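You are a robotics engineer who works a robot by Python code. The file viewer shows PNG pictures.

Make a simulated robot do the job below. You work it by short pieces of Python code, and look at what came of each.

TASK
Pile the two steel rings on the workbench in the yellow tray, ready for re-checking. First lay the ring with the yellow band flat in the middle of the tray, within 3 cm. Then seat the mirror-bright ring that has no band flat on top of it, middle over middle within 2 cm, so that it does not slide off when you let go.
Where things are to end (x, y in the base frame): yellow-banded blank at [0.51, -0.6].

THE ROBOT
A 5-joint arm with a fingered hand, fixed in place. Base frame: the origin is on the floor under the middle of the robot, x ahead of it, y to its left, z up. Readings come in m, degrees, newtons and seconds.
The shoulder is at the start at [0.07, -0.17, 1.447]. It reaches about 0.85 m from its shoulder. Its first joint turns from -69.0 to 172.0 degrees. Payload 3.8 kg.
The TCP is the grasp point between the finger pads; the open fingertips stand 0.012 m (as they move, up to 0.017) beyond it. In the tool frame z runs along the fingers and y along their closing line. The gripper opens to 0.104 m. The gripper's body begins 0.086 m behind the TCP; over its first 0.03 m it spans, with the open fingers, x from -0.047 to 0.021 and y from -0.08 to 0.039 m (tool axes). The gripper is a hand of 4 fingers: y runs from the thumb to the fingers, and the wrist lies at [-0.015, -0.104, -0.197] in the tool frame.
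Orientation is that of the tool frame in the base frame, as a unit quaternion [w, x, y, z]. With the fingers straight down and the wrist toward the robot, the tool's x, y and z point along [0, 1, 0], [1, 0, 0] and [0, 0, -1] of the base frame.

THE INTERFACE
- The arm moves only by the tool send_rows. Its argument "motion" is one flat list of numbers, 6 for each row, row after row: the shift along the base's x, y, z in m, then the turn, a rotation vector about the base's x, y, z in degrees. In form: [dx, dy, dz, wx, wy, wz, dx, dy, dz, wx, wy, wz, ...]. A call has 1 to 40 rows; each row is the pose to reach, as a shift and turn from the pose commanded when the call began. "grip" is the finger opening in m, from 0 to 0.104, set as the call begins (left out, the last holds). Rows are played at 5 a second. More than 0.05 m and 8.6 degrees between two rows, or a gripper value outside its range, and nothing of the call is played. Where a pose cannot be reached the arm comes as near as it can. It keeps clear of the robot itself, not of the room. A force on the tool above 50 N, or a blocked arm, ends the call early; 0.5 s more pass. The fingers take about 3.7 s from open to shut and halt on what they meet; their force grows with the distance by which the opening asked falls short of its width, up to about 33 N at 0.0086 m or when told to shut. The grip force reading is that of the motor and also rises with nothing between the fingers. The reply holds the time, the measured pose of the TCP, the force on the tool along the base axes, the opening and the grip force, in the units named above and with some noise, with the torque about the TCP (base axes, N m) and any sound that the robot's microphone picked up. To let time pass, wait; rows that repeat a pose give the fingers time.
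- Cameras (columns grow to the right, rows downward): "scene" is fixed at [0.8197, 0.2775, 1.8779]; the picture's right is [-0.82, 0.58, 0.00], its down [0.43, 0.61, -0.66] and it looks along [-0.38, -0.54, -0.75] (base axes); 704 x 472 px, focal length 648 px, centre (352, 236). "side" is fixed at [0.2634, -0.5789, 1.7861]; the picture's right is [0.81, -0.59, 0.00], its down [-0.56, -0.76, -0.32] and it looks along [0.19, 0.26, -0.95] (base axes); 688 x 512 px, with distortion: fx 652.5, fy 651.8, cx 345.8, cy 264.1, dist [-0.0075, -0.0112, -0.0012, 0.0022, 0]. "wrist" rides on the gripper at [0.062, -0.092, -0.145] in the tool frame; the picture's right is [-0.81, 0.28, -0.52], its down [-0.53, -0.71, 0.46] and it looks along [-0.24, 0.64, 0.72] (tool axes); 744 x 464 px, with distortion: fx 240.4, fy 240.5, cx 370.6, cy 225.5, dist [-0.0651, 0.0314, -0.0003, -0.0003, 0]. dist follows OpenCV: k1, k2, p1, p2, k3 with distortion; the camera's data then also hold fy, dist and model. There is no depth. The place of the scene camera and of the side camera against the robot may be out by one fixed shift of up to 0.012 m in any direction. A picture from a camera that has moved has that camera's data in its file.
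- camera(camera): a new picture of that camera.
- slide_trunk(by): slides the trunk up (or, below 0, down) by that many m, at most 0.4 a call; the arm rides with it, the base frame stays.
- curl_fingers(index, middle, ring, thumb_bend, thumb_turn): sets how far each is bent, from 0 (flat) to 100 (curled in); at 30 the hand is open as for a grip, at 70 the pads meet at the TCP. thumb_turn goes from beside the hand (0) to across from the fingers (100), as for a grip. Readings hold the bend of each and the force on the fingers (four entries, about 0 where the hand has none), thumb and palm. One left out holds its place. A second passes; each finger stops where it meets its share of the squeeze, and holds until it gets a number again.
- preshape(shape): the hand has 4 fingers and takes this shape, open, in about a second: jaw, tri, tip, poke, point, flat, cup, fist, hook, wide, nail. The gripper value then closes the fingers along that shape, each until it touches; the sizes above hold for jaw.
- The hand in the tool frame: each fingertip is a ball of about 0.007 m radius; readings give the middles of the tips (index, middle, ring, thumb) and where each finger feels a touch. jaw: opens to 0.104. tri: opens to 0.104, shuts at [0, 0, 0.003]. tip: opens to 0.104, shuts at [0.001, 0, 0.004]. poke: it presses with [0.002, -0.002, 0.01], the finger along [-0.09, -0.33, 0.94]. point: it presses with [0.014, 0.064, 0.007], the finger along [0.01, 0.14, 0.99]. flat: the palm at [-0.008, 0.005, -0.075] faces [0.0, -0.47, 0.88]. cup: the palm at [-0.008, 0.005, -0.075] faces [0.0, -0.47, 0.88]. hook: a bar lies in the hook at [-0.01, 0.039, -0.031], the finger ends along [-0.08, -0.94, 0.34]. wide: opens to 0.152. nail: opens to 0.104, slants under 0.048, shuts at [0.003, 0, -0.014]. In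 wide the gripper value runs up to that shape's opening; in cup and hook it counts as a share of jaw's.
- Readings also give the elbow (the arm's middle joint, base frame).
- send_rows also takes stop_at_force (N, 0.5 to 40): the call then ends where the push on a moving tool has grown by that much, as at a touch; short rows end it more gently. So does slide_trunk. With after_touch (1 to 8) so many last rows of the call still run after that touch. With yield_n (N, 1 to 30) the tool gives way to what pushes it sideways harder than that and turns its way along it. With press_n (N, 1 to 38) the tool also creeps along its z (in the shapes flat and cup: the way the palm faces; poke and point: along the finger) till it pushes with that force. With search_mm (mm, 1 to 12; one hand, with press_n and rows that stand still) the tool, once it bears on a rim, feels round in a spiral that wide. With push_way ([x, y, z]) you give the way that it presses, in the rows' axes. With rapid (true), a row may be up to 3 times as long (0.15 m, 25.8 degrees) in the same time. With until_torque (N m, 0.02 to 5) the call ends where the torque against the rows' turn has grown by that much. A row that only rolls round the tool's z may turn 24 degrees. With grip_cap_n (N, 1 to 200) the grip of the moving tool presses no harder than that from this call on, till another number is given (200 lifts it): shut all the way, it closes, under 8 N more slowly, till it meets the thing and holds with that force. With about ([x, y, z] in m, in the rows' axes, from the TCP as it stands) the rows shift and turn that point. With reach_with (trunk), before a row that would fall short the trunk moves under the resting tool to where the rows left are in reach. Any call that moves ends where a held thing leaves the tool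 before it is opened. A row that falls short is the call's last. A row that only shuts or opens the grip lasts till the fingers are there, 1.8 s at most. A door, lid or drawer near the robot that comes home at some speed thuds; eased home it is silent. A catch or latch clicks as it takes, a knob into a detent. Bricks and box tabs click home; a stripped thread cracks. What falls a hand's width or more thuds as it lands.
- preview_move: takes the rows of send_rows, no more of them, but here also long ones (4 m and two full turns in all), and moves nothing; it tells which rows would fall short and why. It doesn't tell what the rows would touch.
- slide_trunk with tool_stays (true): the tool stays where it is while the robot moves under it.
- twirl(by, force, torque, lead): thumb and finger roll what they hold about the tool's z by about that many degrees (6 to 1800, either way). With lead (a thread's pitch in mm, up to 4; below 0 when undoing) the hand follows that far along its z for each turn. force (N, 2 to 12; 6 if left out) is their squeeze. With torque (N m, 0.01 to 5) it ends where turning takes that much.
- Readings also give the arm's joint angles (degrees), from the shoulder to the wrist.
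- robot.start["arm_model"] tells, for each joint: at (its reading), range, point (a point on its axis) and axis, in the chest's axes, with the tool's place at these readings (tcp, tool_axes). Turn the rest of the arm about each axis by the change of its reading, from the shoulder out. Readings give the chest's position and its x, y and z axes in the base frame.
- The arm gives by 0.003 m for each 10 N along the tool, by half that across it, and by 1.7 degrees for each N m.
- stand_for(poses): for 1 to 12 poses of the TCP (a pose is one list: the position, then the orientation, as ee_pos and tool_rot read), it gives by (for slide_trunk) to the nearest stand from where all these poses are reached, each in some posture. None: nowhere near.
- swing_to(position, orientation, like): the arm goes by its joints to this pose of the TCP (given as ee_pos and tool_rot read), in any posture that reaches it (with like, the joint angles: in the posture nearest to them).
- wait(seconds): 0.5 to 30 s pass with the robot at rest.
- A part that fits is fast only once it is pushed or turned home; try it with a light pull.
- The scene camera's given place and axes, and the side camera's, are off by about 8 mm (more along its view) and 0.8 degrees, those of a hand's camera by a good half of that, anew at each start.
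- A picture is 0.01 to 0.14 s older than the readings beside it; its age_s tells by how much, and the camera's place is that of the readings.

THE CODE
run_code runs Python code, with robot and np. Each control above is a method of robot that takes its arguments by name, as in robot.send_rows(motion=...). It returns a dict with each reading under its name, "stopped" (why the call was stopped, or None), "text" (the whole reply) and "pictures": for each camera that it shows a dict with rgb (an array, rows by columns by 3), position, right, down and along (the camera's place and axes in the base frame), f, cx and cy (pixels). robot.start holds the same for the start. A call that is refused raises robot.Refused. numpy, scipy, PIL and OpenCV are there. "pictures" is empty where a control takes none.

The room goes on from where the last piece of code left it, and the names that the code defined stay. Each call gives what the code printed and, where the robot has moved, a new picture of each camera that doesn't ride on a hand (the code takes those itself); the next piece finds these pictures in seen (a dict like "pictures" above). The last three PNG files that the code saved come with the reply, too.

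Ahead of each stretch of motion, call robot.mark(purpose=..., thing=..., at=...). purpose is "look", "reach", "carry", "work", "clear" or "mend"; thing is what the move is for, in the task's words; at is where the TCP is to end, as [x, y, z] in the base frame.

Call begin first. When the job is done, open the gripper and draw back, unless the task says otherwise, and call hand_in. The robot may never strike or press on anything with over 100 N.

Request:
begin()

```text
The code runs in /workdir/runs/start0.
time: 0.0
ee_pos: [0.3319, -0.1562, 1.0481]
tool_rot: [0.001, 0.708, 0.706, 0.0]
wrist_force: [-0.8, 0.8, -0.1]
wrist_torque: [0.0, -0.02, 0.02]
grip_width: 0.1035
grip_force: 0.1
shape: jaw
bend: [30.0, 30.0, 30.0, 30.0, 97.0]
finger forces: [0.0, 0.1, 0.0, 0.0, 0.0, 0.0]
fingertips: [[0.006, 0.058, 0.0035], [-0.0106, 0.0589, 0.0042], [-0.0273, 0.0584, 0.0003], [-0.0005, -0.0596, 0.0014]]
joint angles: [-21.9, 0.2, 0.0, 143.8, 0.0, -84.9, 0.2]
elbow: [-0.0284, -0.1694, 1.1217]
trunk travel left (down, up): [-0.899, 0.041]
chest position: [0.0005, 0.0006, 1.4469]
chest axes: [[1.0, 0.0, 0.0], [0.0, 1.0, 0.0001], [0.0, -0.0001, 1.0]]
at 0 s; pictures: scene, side
```

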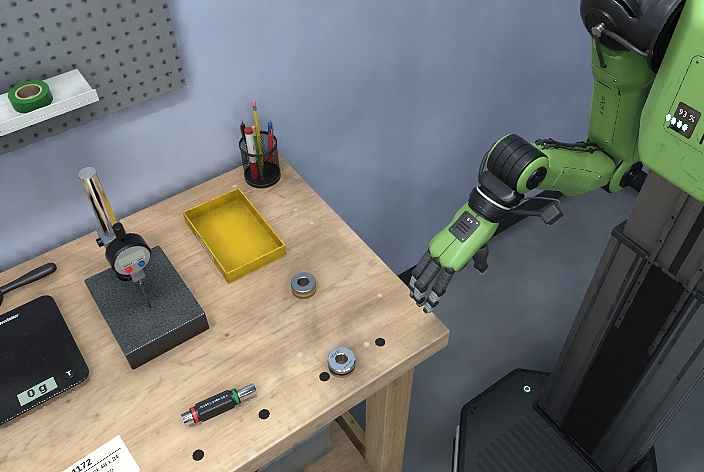

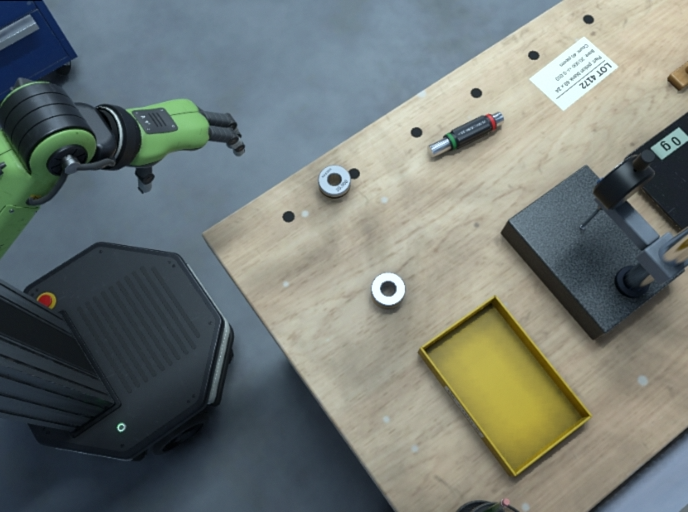

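```python
import cv2, json
from PIL import Image
st=robot.start
print({k:v for k,v in st.items() if k not in('pictures','text')})
P={}
for c in ['scene','side','wrist']:
    r=robot.camera(camera=c)
    P[c]=r['pictures'][c]
    print(c,{k:v for k,v in P[c].items() if k!='rgb'})
def crop(p,u,v,h,s=8):
    im=p['rgb']; 
    a=im[max(0,v-h):v+h,max(0,u-h):u+h]
    return cv2.resize(np.ascontiguousarray(a),None,fx=s,fy=s,interpolation=cv2.INTER_CUBIC)
a=np.vstack([np.hstack([crop(P['scene'],303,285,30),crop(P['scene'],342,361,30)]),np.hstack([crop(P['side'],388,290,30),crop(P['side'],335,181,30)])])
Image.fromarray(a).save('crops.png')
Image.fromarray(P['wrist']['rgb']).save('wrist.png')
```

```text
{'stopped': None, 'time': 0.0, 'ee_pos': [0.3319, -0.1562, 1.0481], 'tool_rot': [0.001, 0.708, 0.706, 0.0], 'wrist_force': [-0.8, 0.8, -0.1], 'wrist_torque': [0.0, -0.02, 0.02], 'grip_width': 0.1035, 'grip_force': 0.1, 'shape': 'jaw', 'bend': [30.0, 30.0, 30.0, 30.0, 97.0], 'finger forces': [0.0, 0.1, 0.0, 0.0, 0.0, 0.0], 'fingertips': [[0.006, 0.058, 0.0035], [-0.0106, 0.0589, 0.0042], [-0.0273, 0.0584, 0.0003], [-0.0005, -0.0596, 0.0014]], 'joint angles': [-21.9, 0.2, 0.0, 143.8, 0.0, -84.9, 0.2], 'elbow': [-0.0284, -0.1694, 1.1217], 'trunk travel left (down, up)': [-0.899, 0.041], 'chest position': [0.0005, 0.0006, 1.4469], 'chest axes': [[1.0, 0.0, 0.0], [0.0, 1.0, 0.0001], [0.0, -0.0001, 1.0]], 'arm_model': {'at': [-21.93, 0.24, 0.0, 143.81, 0.0, -84.88, 0.2], 'range': [[-66.0, 170.0], [-23.0, 147.0], [0.0, 0.0], [2.0, 144.0], [0.0, 0.0], [-115.0, 115.0], [-172.0, 172.0]], 'point': [[0.07, -0.1002, 0.0001], [0.07, -0.1694, 0.0001], [0.032, -0.1698, -0.0944], [-0.0293, -0.1709, -0.326], [0.0634, -0.1706, -0.3032], [0.2271, -0.17, -0.2014], [0.2602, -0.1701, -0.2453]], 'axis':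 [[0.0, -1.0, 0.0001], [-0.9277, 0.0, 0.3734], [0.0, 0.0, 0.0], [0.0016, -1.0, 0.004], [0.0, 0.0, 0.0], [0.0016, -1.0, 0.004], [0.6019, -0.0023, -0.7985]], 'slides': [False, False, False, False, False, False, False], 'tcp': [0.3316, -0.1555, -0.3986], 'tool_axes': [[0.0013, 1.0, -0.0019], [1.0, -0.0013, 0.0001], [0.0001, -0.0019, -1.0]]}}
scene {'position': array([0.8197, 0.2775, 1.8779]), 'right': array([-0.8169,  0.5767,  0.    ]), 'down': array([ 0.4324,  0.6125, -0.6617]), 'along': array([-0.3816, -0.5406, -0.7498]), 'f': 648.4, 'cx': 352.0, 'cy': 236.0, 'age_s': 0.028}
side {'position': array([ 0.2634, -0.5789,  1.7861]), 'right': array([ 0.8064, -0.5913,  0.    ]), 'down': array([-0.5609, -0.7649, -0.3168]), 'along': array([ 0.1873,  0.2555, -0.9485]), 'f': 652.5, 'cx': 345.8, 'cy': 264.1, 'fy': 651.8, 'dist': array([-0.0075, -0.0112, -0.0012,  0.0022,  0.    ]), 'model': 'radial', 'age_s': 0.037}
wrist {'position': array([ 0.2396, -0.0929,  1.1933]), 'right': array([ 0.2736, -0.8108,  0.5175]), 'down': array([-0.7146, -0.5314, -0.4549]), 'along': array([ 0.6438, -0.2453, -0.7248]), 'f': 240.4, 'cx': 370.6, 'cy': 225.5, 'fy': 240.5, 'dist': array([-0.0651,  0.0314, -0.0003, -0.0003,  0.    ]), 'model': 'radial', 'age_s': 0.044}
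at 0 s; pictures: crops.png, wrist.png
```

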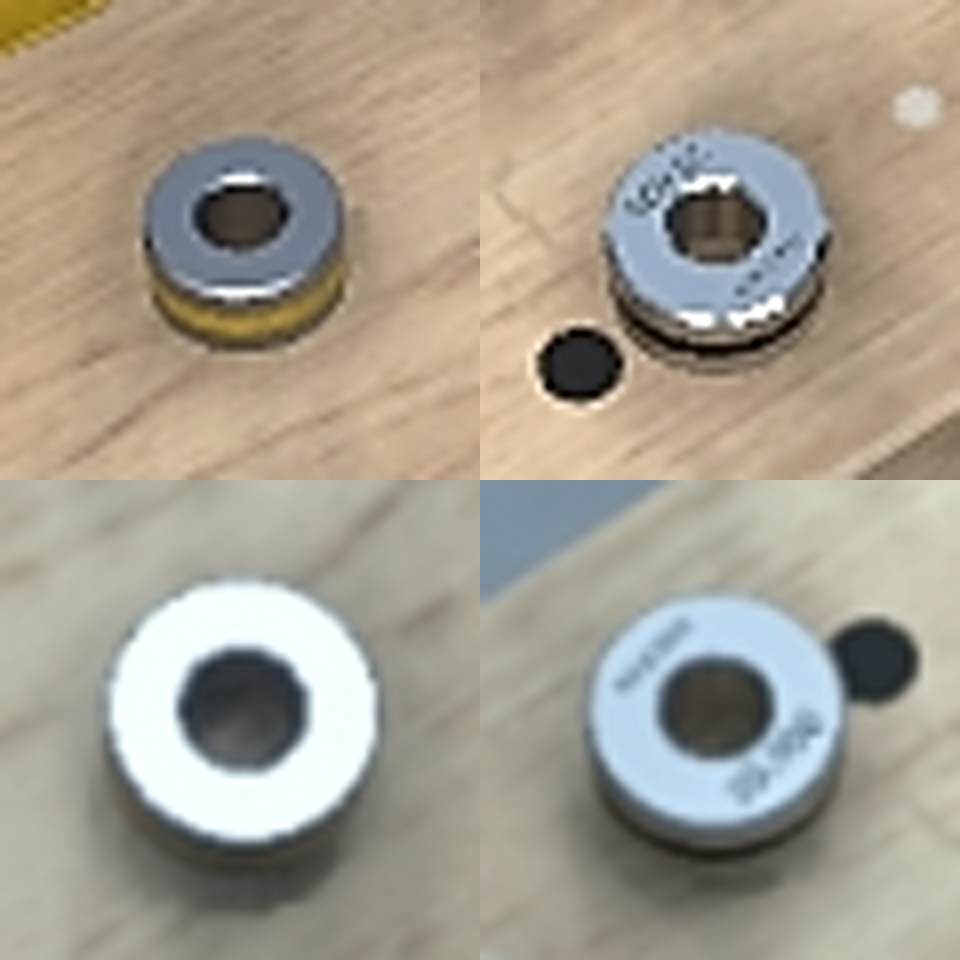

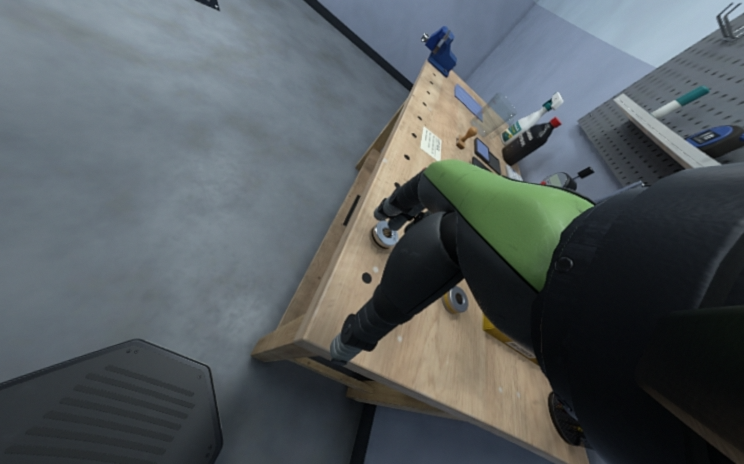

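```python
def K(p): return np.array([[p['f'],0,p['cx']],[0,p.get('fy',p['f']),p['cy']],[0,0,1.]])
def Rm(p): return np.array([p['right'],p['down'],p['along']])
def ray(p,u,v):
    d=np.array(p.get('dist',np.zeros(5)),float)
    n=cv2.undistortPointsIter(np.array([[[u,v]]],float),K(p),d,None,None,(3,100,1e-9))[0,0]
    r=Rm(p).T@np.array([n[0],n[1],1]); return np.array(p['position']),r/np.linalg.norm(r)
def proj(p,X):
    X=np.atleast_2d(X).astype(float); c=(X-p['position'])@Rm(p).T
    d=np.array(p.get('dist',np.zeros(5)),float)
    return cv2.projectPoints(c,np.zeros(3),np.zeros(3),K(p),d)[0][:,0]
def tri(obs):
    A=np.zeros((3,3));b=np.zeros(3);rs=[ray(*o) for o in obs]
    for o,r in rs:
        M=np.eye(3)-np.outer(r,r);A+=M;b+=M@o
    X=np.linalg.solve(A,b)
    return X,[np.linalg.norm(np.cross(X-o,r)) for o,r in rs]
def onz(p,u,v,z):
    o,r=ray(p,u,v); return o+r*(z-o[2])/r[2]
f={'Ytop':((273+242/8-.5,255+216/8-.5),(358+243/8-.5,260+(710-480)/8-.5)),
 'Btop':((312+(716-480)/8-.5,331+224/8-.5),(305+(716-480)/8-.5,151+(708-480)/8-.5)),
 'hole1':((380,342),(288.5,216.5)),'hole2':((324,376.5),(353.7,173.3)),'hole3':((264,414),(416.5,132)),'hole4':((198,455),(476,93)),
 'corner':((449,333),(203,234)),
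 't1':((286,247),(419,350)),'t2':((229,277),(495,297)),'t3':((183,212),(591,415)),'t4':((237,186),(515,477))}
for k,(a,b) in f.items():
    X,e=tri([(P['scene'],*a),(P['side'],*b)]); print(k,X.round(4),np.round(e,4),proj(P['wrist'],X).round(1))
Image.fromarray(cv2.resize(P['scene']['rgb'][90:472,150:480],None,fx=3,fy=3,interpolation=cv2.INTER_CUBIC)).save('a.png')
Image.fromarray(cv2.resize(P['side']['rgb'],None,fx=2,fy=2,interpolation=cv2.INTER_CUBIC)).save('b.png')
Image.fromarray(cv2.resize(P['wrist']['rgb'][100:400,280:580],None,fx=4,fy=4,interpolation=cv2.INTER_CUBIC)).save('c.png')
```

```text
Ytop [ 0.4638 -0.3992  0.8871] [0.005 0.005] [[451.9 301.8]]
Btop [ 0.5015 -0.2152  0.8919] [0.0051 0.0051] [[379.2 234.1]]
hole1 [ 0.4158 -0.215   0.8664] [0.0049 0.0049] [[356.7 280.7]]
hole2 [ 0.5383 -0.2154  0.8672] [0.0055 0.0055] [[377.  225.5]]
hole3 [ 0.6603 -0.2157  0.8678] [0.0069 0.0069] [[391.2 186.5]]
hole4 [ 0.7823 -0.2163  0.8671] [0.0073 0.0073] [[401.5 158. ]]
corner [ 0.2964 -0.1594  0.8595] [0.0038 0.0038] [[288.  342.7]]
t1 [ 0.4441 -0.4952  0.8842] [0.0058 0.0058] [[485.4 333.1]]
t2 [ 0.5763 -0.4973  0.8836] [0.0094 0.0094] [[484.2 275.9]]
t3 [ 0.5729 -0.7009  0.8898] [0.0071 0.0071] [[541.1 314.5]]
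t4 [ 0.4409 -0.7024  0.8893] [0.0046 0.0046] [[552.7 373.4]]
at 0 s; pictures: a.png, b.png, c.png
```

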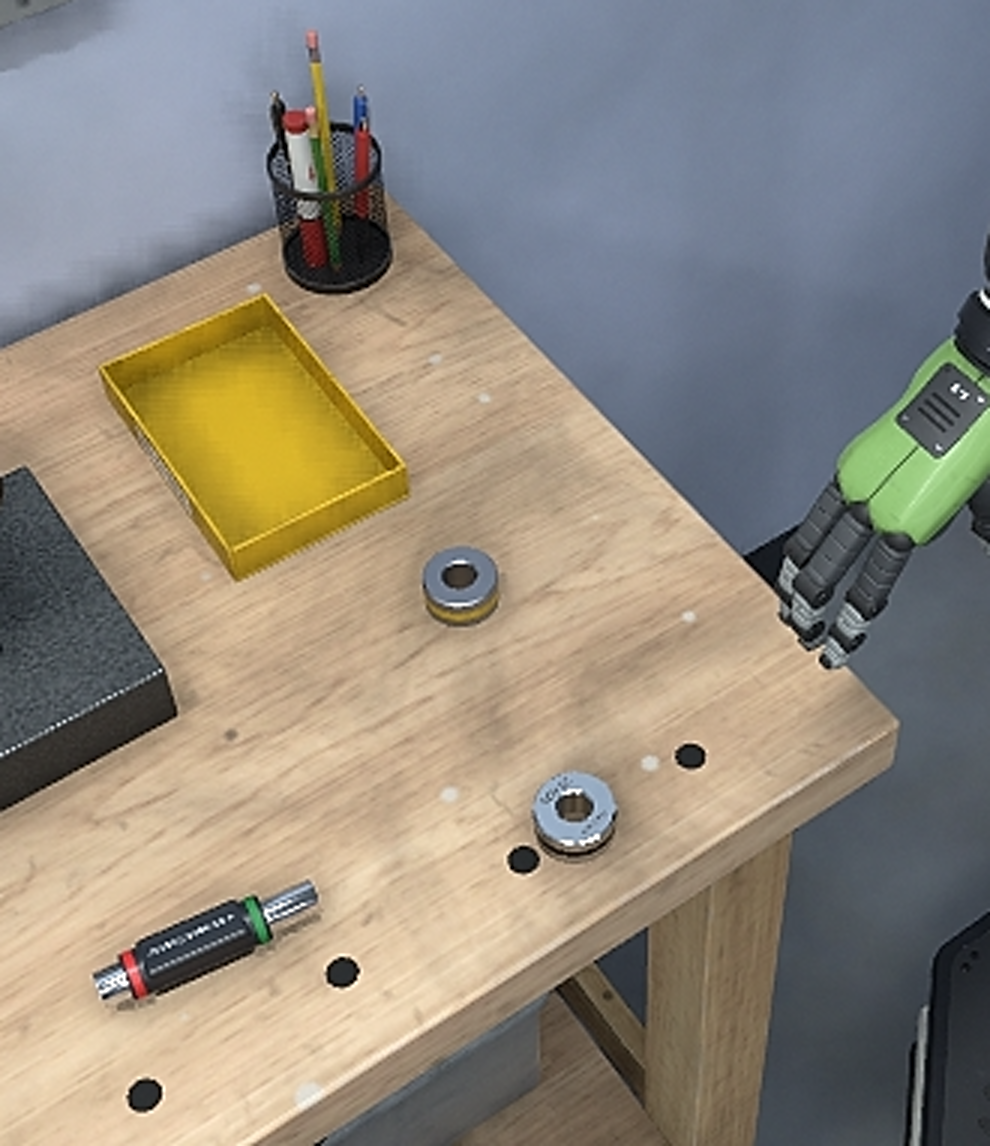

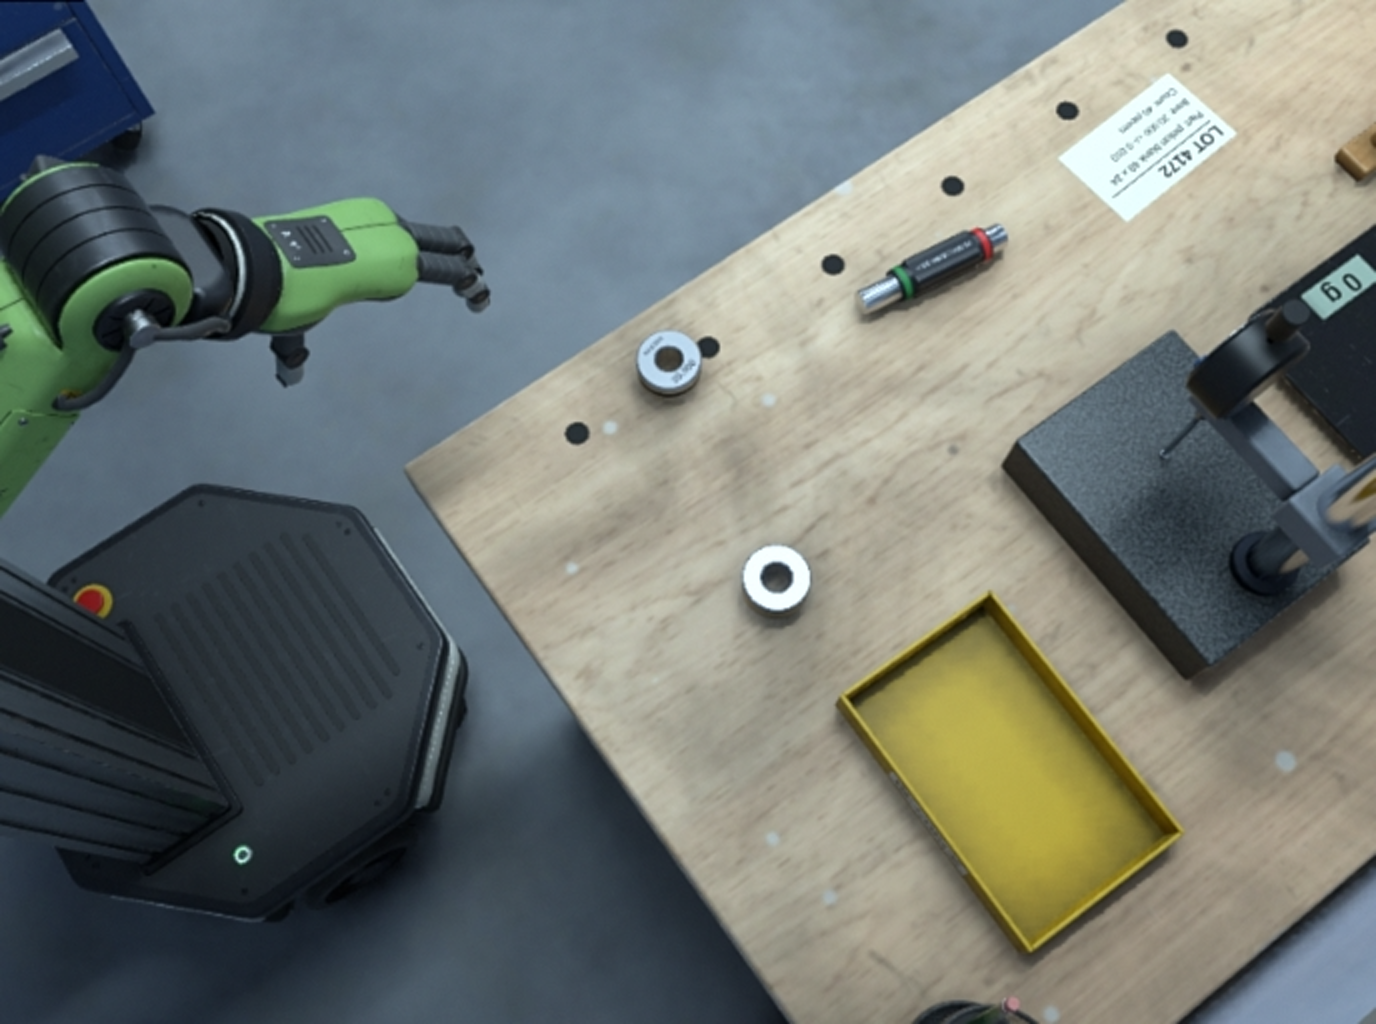

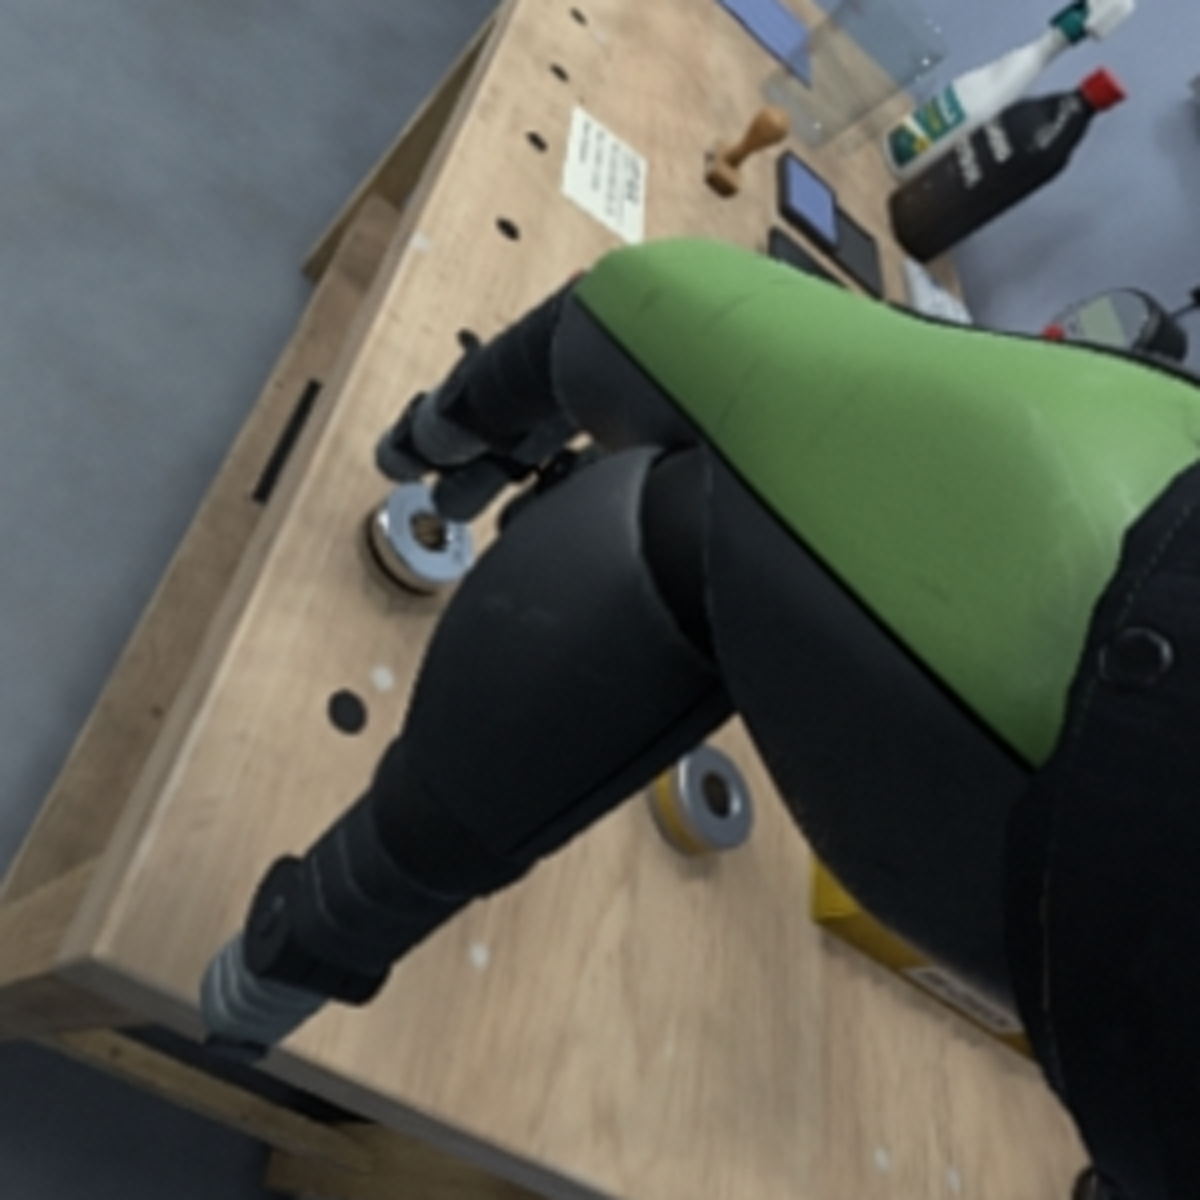

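```python
from scipy.spatial.transform import Rotation as Rot
from scipy.optimize import least_squares
am=st['arm_model']; J=[0,1,3,5,6]
def fk(q5,cz=1.4469,allp=False):
    q=np.array(am['at'],float); q[J]=q5
    R=np.eye(3);t=np.zeros(3);pts=[]
    for j in J:
        a=np.array(am['axis'][j]);a/=np.linalg.norm(a);p=np.array(am['point'][j])
        pts.append(R@p+t)
        Rj=Rot.from_rotvec(a*np.radians(q[j]-am['at'][j])).as_matrix()
        t=t+R@(p-Rj@p);R=R@Rj
    c=np.array([0.0005,0.0006,cz])
    pos=R@np.array(am['tcp'])+t+c; Rt=R@np.array(am['tool_axes']).T
    if allp: return pos,Rt,np.array(pts)+c
    return pos,Rt
lo=np.array([am['range'][j][0] for j in J]);hi=np.array([am['range'][j][1] for j in J])
q0=np.array(am['at'])[J]
def ik(X,cz,up=(0,0,-1),qi=None):
    up=np.array(up,float);up/=np.linalg.norm(up)
    def r(q):
        p,R=fk(q,cz); return np.r_[(p-X)*10,R@up-[0,0,1]]
    s=least_squares(r,np.clip(q0 if qi is None else qi,lo+1,hi-1),bounds=(lo,hi),xtol=1e-12,ftol=1e-12,gtol=1e-12)
    p,R=fk(s.x,cz)
    return s.x,np.linalg.norm(s.fun),np.degrees(np.arctan2(R[1,1],R[0,1])),R
for cz in [1.48,1.4469,1.40,1.35,1.3,1.25]:
    for n,X in [('Y',(0.464,-0.40,0.878)),('B',(0.50,-0.215,0.878)),('T',(0.51,-0.6,0.88)),('T+',(0.51,-0.6,0.98))]:
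        q,e,yaw,R=ik(np.array(X),cz); print(cz,n,q.round(1),round(e,4),round(yaw,1),fk(q,cz,True)[2][2:4].round(2).tolist())
Image.fromarray(np.hstack([crop(P['scene'],450,275,55,6),crop(P['side'],195,150,55,6)])).save('a.png')
```

```text
1.48 Y [  1.   23.8  73.5 -45.5  42.2] 0.0 -36.4 [[0.11, -0.31, 1.17], [0.37, -0.35, 1.08]]
1.48 B [  3.1   6.1  78.7 -45.2  10.2] 0.0 -8.6 [[0.12, -0.21, 1.14], [0.39, -0.21, 1.08]]
1.48 T [ 34.3  32.4  10.9 -14.9  41.9] 0.1936 -53.0 [[0.26, -0.35, 1.26], [0.41, -0.5, 1.08]]
1.48 T+ [ 28.3  36.4  43.8 -57.1  60.2] 0.0 -73.7 [[0.23, -0.37, 1.25], [0.47, -0.5, 1.18]]
1.4469 Y [ -0.5  25.6  81.8 -53.6  45.8] 0.0 -39.2 [[0.1, -0.32, 1.14], [0.37, -0.35, 1.08]]
1.4469 B [  2.    6.6  86.7 -52.2  11.1] 0.0 -9.1 [[0.11, -0.21, 1.11], [0.39, -0.21, 1.08]]
1.4469 T [ 39.2  33.4  10.2 -24.6  43.7] 0.0358 -59.4 [[0.27, -0.36, 1.25], [0.44, -0.51, 1.08]]
1.4469 T+ [ 27.9  37.8  51.  -66.6  64.2] 0.0 -78.7 [[0.22, -0.38, 1.22], [0.47, -0.5, 1.18]]
1.4 Y [ -1.   27.9  91.6 -65.1  51.1] 0.0 -44.1 [[0.09, -0.33, 1.1], [0.38, -0.34, 1.08]]
1.4 B [  1.6   7.3  96.6 -61.8  12.2] 0.0 -10.0 [[0.11, -0.21, 1.06], [0.39, -0.21, 1.08]]
1.4 T [ 29.5  35.5  37.9 -50.5  57.1] 0.0 -70.4 [[0.23, -0.37, 1.17], [0.46, -0.51, 1.08]]
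1.4 T+ [ 29.1  39.6  58.  -77.9  67.8] 0.0 -84.9 [[0.22, -0.39, 1.19], [0.49, -0.5, 1.18]]
1.35 Y [  0.3  30.1 100.  -77.7  56.4] 0.0 -50.4 [[0.1, -0.34, 1.06], [0.39, -0.33, 1.08]]
1.35 B [  2.7   8.  105.4 -71.9  13.4] 0.0 -11.1 [[0.12, -0.22, 1.02], [0.39, -0.21, 1.08]]
1.35 T [ 27.9  37.7  50.4 -65.8  63.9] 0.0 -78.3 [[0.22, -0.38, 1.13], [0.47, -0.5, 1.08]]
1.35 T+ [ 31.7  41.4  63.2 -87.9  69.3] 0.0 -89.6 [[0.23, -0.39, 1.15], [0.49, -0.5, 1.18]]
1.3 Y [  3.5  31.8 106.5 -90.5  60.9] 0.0 -57.3 [[0.12, -0.35, 1.01], [0.39, -0.32, 1.08]]
1.3 B [  5.2   8.6 112.9 -82.1  14.4] 0.0 -12.4 [[0.13, -0.22, 0.97], [0.39, -0.21, 1.08]]
1.3 T [ 29.1  39.6  58.  -77.9  67.8] 0.0 -84.9 [[0.22, -0.39, 1.09], [0.49, -0.5, 1.08]]
1.3 T+ [ 35.1  43.2  67.3 -95.9  68.6] 0.0 -92.2 [[0.24, -0.4, 1.11], [0.5, -0.5, 1.18]]
1.25 Y [   8.4   33.   111.2 -102.8   63.7] 0.0 -63.7 [[0.14, -0.35, 0.97], [0.4, -0.31, 1.08]]
1.25 B [  9.3   9.1 119.  -92.4  15.1] 0.0 -13.6 [[0.15, -0.22, 0.92], [0.39, -0.2, 1.08]]
1.25 T [ 31.7  41.4  63.2 -87.9  69.3] 0.0 -89.6 [[0.23, -0.39, 1.05], [0.49, -0.5, 1.08]]
1.25 T+ [  39.1   44.9   70.5 -102.2   65.6] 0.0 -92.5 [[0.25, -0.41, 1.08], [0.5, -0.49, 1.18]]
at 0 s; pictures: a.png
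```

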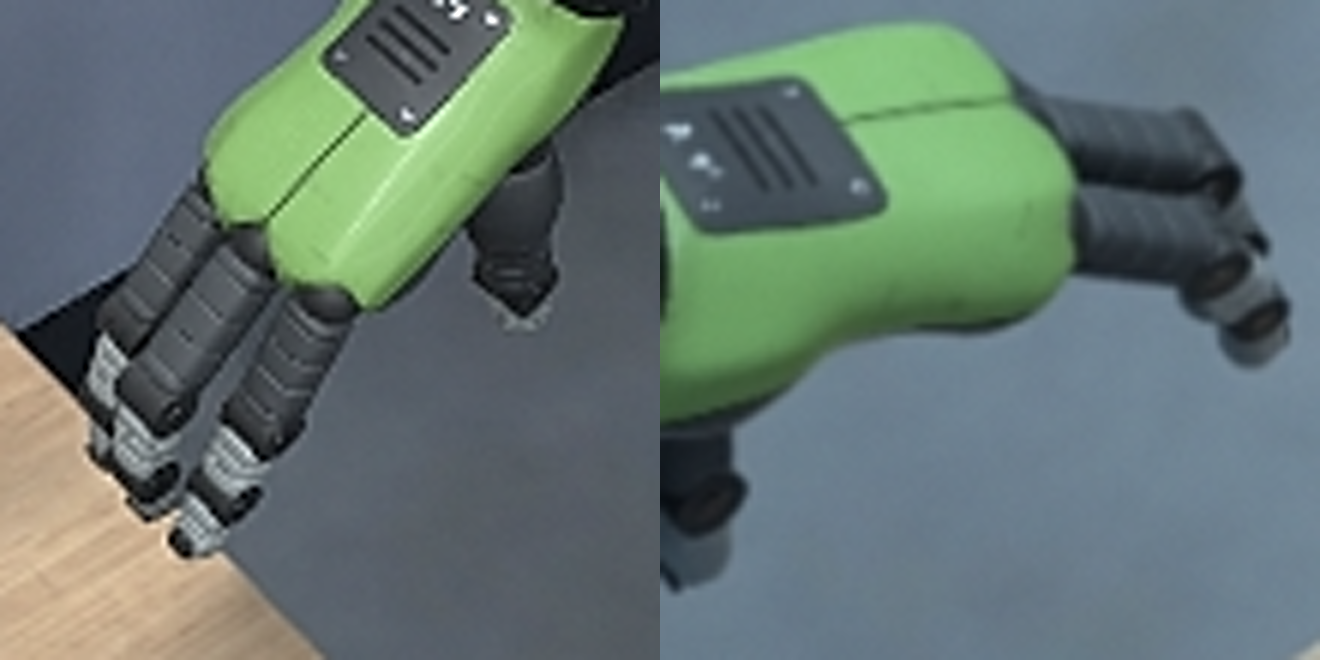

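```python
def blob(p,u,v,h=8,dark=True):
    im=p['rgb'].astype(float); u0,v0=int(round(u)),int(round(v))
    a=im[v0-h:v0+h+1,u0-h:u0+h+1]
    g=a.mean(2) if dark else a[...,2]
    bg=np.median(np.r_[g[0],g[-1],g[:,0],g[:,-1]])
    w=(bg-g) if dark else (g-bg)
    m=w[h-2:h+3,h-2:h+3].max(); w=np.clip((w/m-0.3)/0.4,0,1)
    n,l=cv2.connectedComponents((w>0).astype(np.uint8)); c=l[h-2:h+3,h-2:h+3]; k=np.bincount(c[c>0]).argmax(); w=w*(l==k)
    yy,xx=np.mgrid[-h:h+1,-h:h+1]
    return (u0+(w*xx).sum()/w.sum(),v0+(w*yy).sum()/w.sum())
def Rq(q): return Rot.from_quat([q[1],q[2],q[3],q[0]]).as_matrix()
V={'scene':P['scene'],'side':P['side'],'w0':P['wrist']}
obs=[]
def add(view,name,uv,s=0.5): obs.append((view,name,np.array(uv,float),s))
for n,uv in dict(h1=(380,342),h2=(324,376.5),h3=(264,414),h4=(198,455)).items(): add('scene',n,blob(V['scene'],*uv,h=7))
for n,uv in dict(s1=(366,344),s2=(379,295),s3=(299.5,354.5),s4=(311,222),s5=(295,209),s6=(234,186)).items(): add('scene',n,blob(V['scene'],*uv,h=5,dark=False))
for n,uv in dict(h1=(288.5,216.5),h3=(416.5,132),h4=(476,93),h5=(533,55),h6=(588,19)).items(): add('side',n,blob(V['side'],*uv))
add('side','h2',(305+(873-480)/8-.5,151+(661-480)/8-.5))
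for n,uv in dict(s1=(305,214),s2=(286,284),s3=(384,200),s4=(386,419),s5=(414,449),s6=(525,507)).items(): add('side',n,blob(V['side'],*uv,h=4 if n=='s6' else 6,dark=False))
for n,uv in dict(h1=(366.3,277.3),h4=(406.5,156.8),h5=(413.8,134.8),h6=(419.5,117.5)).items(): add('w0',n,blob(V['w0'],*uv,h=7 if n=='h1' else 5))
for n,uv in dict(s1=(375.2,269),s2=(399,338.5),s4=(500,389),s5=(518,393)).items(): add('w0',n,blob(V['w0'],*uv,h=4,dark=False))
add('scene','Y',f['Ytop'][0]);add('side','Y',f['Ytop'][1]);add('scene','B',f['Btop'][0]);add('side','B',f['Btop'][1])
add('w0','Y',(280+714/4-.5,100+795/4-.5),0.7);add('w0','B',(280+428/4-.5,100+532/4-.5),0.7)
for n,a,b in [('t1',(407,468),(840,699)),('t2',(232,549),(990,594)),('t3',(100,368),(1182,831)),('t4',(265,294),(1031,952))]:
    add('scene',n,(150+a[0]/3-.5,90+a[1]/3-.5),0.8);add('side',n,(b[0]/2-.5,b[1]/2-.5),0.8)
known={}
def corr(view,x):
    p=dict(V[view]) if isinstance(view,str) else dict(view[1]); nm=view if isinstance(view,str) else view[0]
    i=0 if nm.startswith('scene') else 1 if nm.startswith('side') else 2
    d=x[6*i:6*i+6]; R=Rm(p); U,_,Vt=np.linalg.svd(R);R=U@Vt
    p['position']=np.array(p['position'])+R.T@d[:3]+(x[18:21] if i<2 else 0)
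    R2=Rot.from_rotvec(d[3:]).as_matrix()@R
    p['right'],p['down'],p['along']=R2
    return p
extra=[]
def BA(verbose=True):
    names=sorted({o[1] for o in obs})
    X0=[]
    for n in names:
        oo=[(V[o[0]],*o[2]) for o in obs if o[1]==n]
        X0.append(tri(oo)[0] if len(oo)>1 else onz(*oo[0],0.865))
    x0=np.r_[np.zeros(21),0.865,np.ravel(X0)]
    sg=np.r_[[.005,.005,.008],[np.radians(.5)]*3,[.005,.005,.008],[np.radians(.5)]*3,[.003,.003,.004],[np.radians(.3)]*3,[.005]*3]
    def res(x):
        X=dict(zip(names,x[22:].reshape(-1,3))); r=[]
        for v in V:
            oo=[o for o in obs if o[0]==v]
            if not oo: continue
            uv=proj(corr(v,x),np.array([X[o[1]] for o in oo]))
            r+=list(((uv-np.array([o[2] for o in oo]))/np.array([o[3] for o in oo])[:,None]).ravel())
        r+=list(x[:21]/sg)
        r+=[(X[n][2]-x[21])/0.0004 for n in names if n[0] in 'hs']
        T=np.array([X['t%d'%i] for i in (1,2,3,4)])
        r+=list((T.mean(0)[:2]-[0.51,-0.6])/0.004)+list((T[:,2]-T[:,2].mean())/0.001)
        for e in extra: r+=list(np.atleast_1d(e(x,X)))
        return np.array(r)
    s=least_squares(res,x0,x_scale=0.01,loss='soft_l1',f_scale=2)
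    C=np.sqrt(np.diag(np.linalg.inv(s.jac.T@s.jac)))
    X=dict(zip(names,s.x[22:].reshape(-1,3)));S=dict(zip(names,C[22:].reshape(-1,3)))
    if verbose:
        print('cost',s.cost,'n',len(s.fun),'max',np.abs(s.fun).max(),'bench',s.x[21].round(4),C[21].round(4)); print((s.x[:21]/sg).round(1))
        for n in names:
            if n[0] not in 's': print(n,X[n].round(4),S[n].round(4))
    return s.x,X
xb,X=BA()
```

```text
cost 5.348519830769196 n 127 max 1.0872983870051744 bench 0.8776 0.0045
[-0.7 -0.1  0.  -1.1  0.5 -0.7 -0.1  0.   1.  -0.1 -0.   0.6 -0.3  0.2
 -1.   0.7 -0.3  0.8  0.6 -0.3 -0.5]
B [ 0.5042 -0.2247  0.9009] [0.0029 0.0026 0.0044]
Y [ 0.4673 -0.4056  0.8999] [0.0028 0.0026 0.0045]
h1 [ 0.4198 -0.225   0.8777] [0.0028 0.0025 0.0045]
h2 [ 0.5405 -0.2248  0.8776] [0.0029 0.0027 0.0045]
h3 [ 0.6611 -0.2246  0.8776] [0.0033 0.0028 0.0045]
h4 [ 0.7818 -0.2246  0.8776] [0.0038 0.003  0.0045]
h5 [ 0.9024 -0.2245  0.8776] [0.0045 0.0034 0.0045]
h6 [ 1.0232 -0.2243  0.8776] [0.0052 0.0037 0.0045]
t1 [ 0.4487 -0.4996  0.9074] [0.0029 0.0029 0.0046]
t2 [ 0.577  -0.5032  0.9081] [0.0032 0.003  0.0046]
t3 [ 0.5749 -0.6998  0.9079] [0.0034 0.0038 0.0046]
t4 [ 0.4461 -0.6992  0.9078] [0.0032 0.0037 0.0046]
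at 0 s; pictures: none, as the robot has not moved
```

```python
def Ryaw(y):
    c,s=np.cos(np.radians(y)),np.sin(np.radians(y))
    return np.array([[-s,c,0],[c,s,0],[0,0,-1.]])
def rows_for(pts,p0,R0,cz,up=(0,0,-1)):
    out=[];q=None;Rs=[]
    for p in pts:
        q,e,yaw,R=ik(np.array(p),cz,up,q); assert e<0.01,(p,e)
        U,_,Vt=np.linalg.svd(R);R=U@Vt;Rs.append(R)
        out.append(np.r_[np.array(p)-p0,np.degrees(Rot.from_matrix(R@R0.T).as_rotvec())])
    out=np.array(out);d=np.diff(np.vstack([np.zeros(6),out]),axis=0)
    print('rows',len(out),'max step',np.linalg.norm(d[:,:3],axis=1).max().round(4),np.linalg.norm(d[:,3:],axis=1).max().round(2),'end yaw',round(yaw,1),'q',q.round(1))
    return out,Rs[-1]
def ease(n): 
    t=np.arange(1,n+1)/n; return 0.5*(1-np.cos(np.pi*t))*0.75+0.25*t
def line(a,b,n): return np.array(a)+ease(n)[:,None]*(np.array(b)-np.array(a))
def flat(r): return [float(round(v,5)) for v in np.ravel(r)]
cp=np.array(st['ee_pos']);cR=Rq(st['tool_rot']);cz=1.4469
goal=np.array([0.468,-0.404,1.04])
rows,Re=rows_for(line(cp,goal,11),cp,cR,cz)
print(robot.preview_move(motion=flat(rows))['text'])
cs,cd=corr('scene',xb),corr('side',xb)
print('cup',onz(cs,262,177,0.878),'stand',onz(cd,502,232,0.88),onz(cd,594,338,0.88))
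```

```text
rows 11 max step 0.0366 8.17 end yaw -59.8 q [  5.7  32.2 106.9 -94.   61.9]
every row is in reach
fingertips at the last pose, as now bent (base frame): [[0.502, -0.45, 1.037], [0.488, -0.46, 1.036], [0.473, -0.468, 1.04], [0.438, -0.352, 1.038]]
cup [ 0.37352056 -0.72754815  0.878     ] stand [ 0.65989129 -0.43142901  0.88      ] [ 0.66076279 -0.62836594  0.88      ]
at 0 s; pictures: scene, side
```

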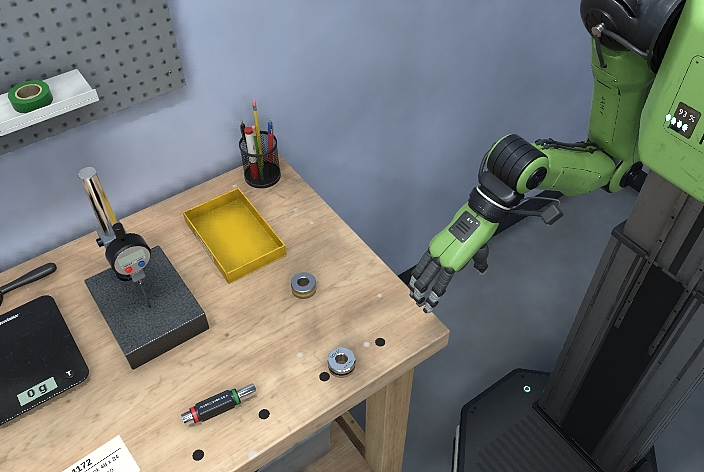

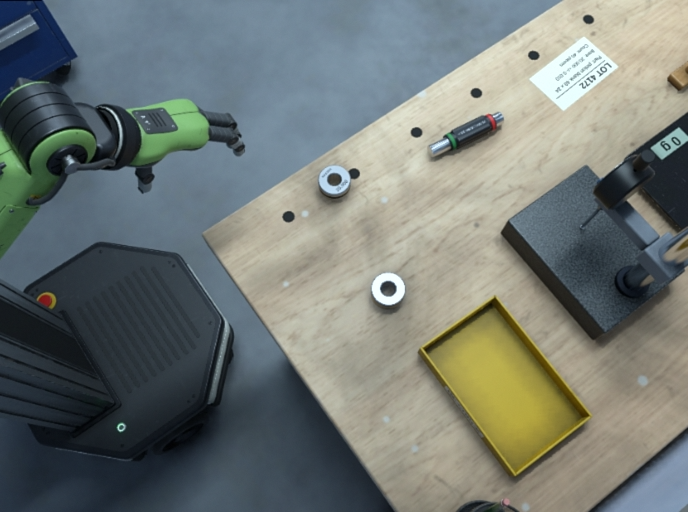

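```python
def show(r,keys=('stopped','time','ee_pos','tool_rot','wrist_force','wrist_torque','grip_width','grip_force','bend','finger forces','fingertips','joint angles','chest position')):
    for k in keys: print(k,r.get(k))
    R=Rq(r['tool_rot']);print('tool z',R[:,2].round(4),'yaw',np.degrees(np.arctan2(R[1,1],R[0,1])).round(1))
    print({k:v for k,v in r.items() if 'touch' in k or 'sound' in k})
robot.mark(purpose='reach',thing='ring with the yellow band',at=[0.468,-0.404,0.90])
r=robot.preshape(shape='tri');show(r)
r=robot.send_rows(motion=flat(rows),grip=0.078);show(r)
r1=robot.camera(camera='wrist');V['w1']=r1['pictures']['wrist']
if r['stopped'] is None:
    r=robot.slide_trunk(by=-0.075);show(r)
    r2=robot.camera(camera='wrist');V['w2']=r2['pictures']['wrist']
    Image.fromarray(cv2.resize(V['w2']['rgb'],None,fx=2,fy=2,interpolation=cv2.INTER_CUBIC)).save('b.png')
Image.fromarray(cv2.resize(V['w1']['rgb'],None,fx=2,fy=2,interpolation=cv2.INTER_CUBIC)).save('a.png')
```

```text
stopped None
time 0.9
ee_pos [0.3318, -0.1563, 1.0481]
tool_rot [0.001, 0.708, 0.706, 0.0]
wrist_force [0.0, -0.1, 0.0]
wrist_torque [-0.01, -0.07, 0.0]
grip_width 0.1024
grip_force 0.1
bend [31.0, 30.0, 92.0, 30.0, 97.0]
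finger forces [0.0, 0.0, 0.1, 0.0, 0.1, 0.1]
fingertips [[0.0074, 0.0581, 0.0031], [-0.0086, 0.0591, 0.004], [-0.0244, -0.0079, -0.0504], [-0.0005, -0.0596, 0.0014]]
joint angles [-21.9, 0.2, 0.0, 143.8, 0.0, -84.9, 0.2]
chest position [0.0005, 0.0006, 1.4469]
tool z [ 0.0014 -0.0014 -1.    ] yaw -0.2
{}
stopped None
time 3.6
ee_pos [0.4682, -0.4033, 1.0391]
tool_rot [-0.001, 0.965, 0.261, 0.0]
wrist_force [-1.0, 0.3, -0.3]
wrist_torque [0.01, -0.03, -0.01]
grip_width 0.0784
grip_force 0.0
bend [40.0, 40.0, 95.0, 40.0, 99.0]
finger forces [0.0, 0.0, 0.0, 0.1, 0.0, 0.0]
fingertips [[0.0083, 0.0459, 0.0038], [-0.0092, 0.0454, 0.0039], [-0.0254, -0.0071, -0.0549], [0.0002, -0.0466, 0.0029]]
joint angles [5.8, 32.0, 0.0, 106.9, 0.0, -94.2, 61.7]
chest position [0.0008, 0.0005, 1.4469]
tool z [-5.0e-04  1.9e-03 -1.0e+00] yaw -59.7
{}
stopped None
time 5.1
ee_pos [0.4668, -0.4026, 0.9663]
tool_rot [0.0, 0.965, 0.261, 0.0]
wrist_force [-0.6, 0.8, 0.2]
wrist_torque [0.0, -0.03, 0.01]
grip_width 0.0784
grip_force 0.1
bend [40.0, 40.0, 95.0, 40.0, 99.0]
finger forces [0.0, 0.0, 0.0, 0.1, 0.1, 0.0]
fingertips [[0.0083, 0.0459, 0.0038], [-0.0092, 0.0454, 0.0039], [-0.0254, -0.0071, -0.0549], [0.0002, -0.0466, 0.0029]]
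joint angles [5.7, 32.2, 0.0, 107.1, 0.0, -94.2, 61.8]
chest position [0.0002, -0.0001, 1.373]
tool z [ 0.  0. -1.] yaw -59.7
{}
at 5 s; pictures: scene, side, b.png, a.png
```

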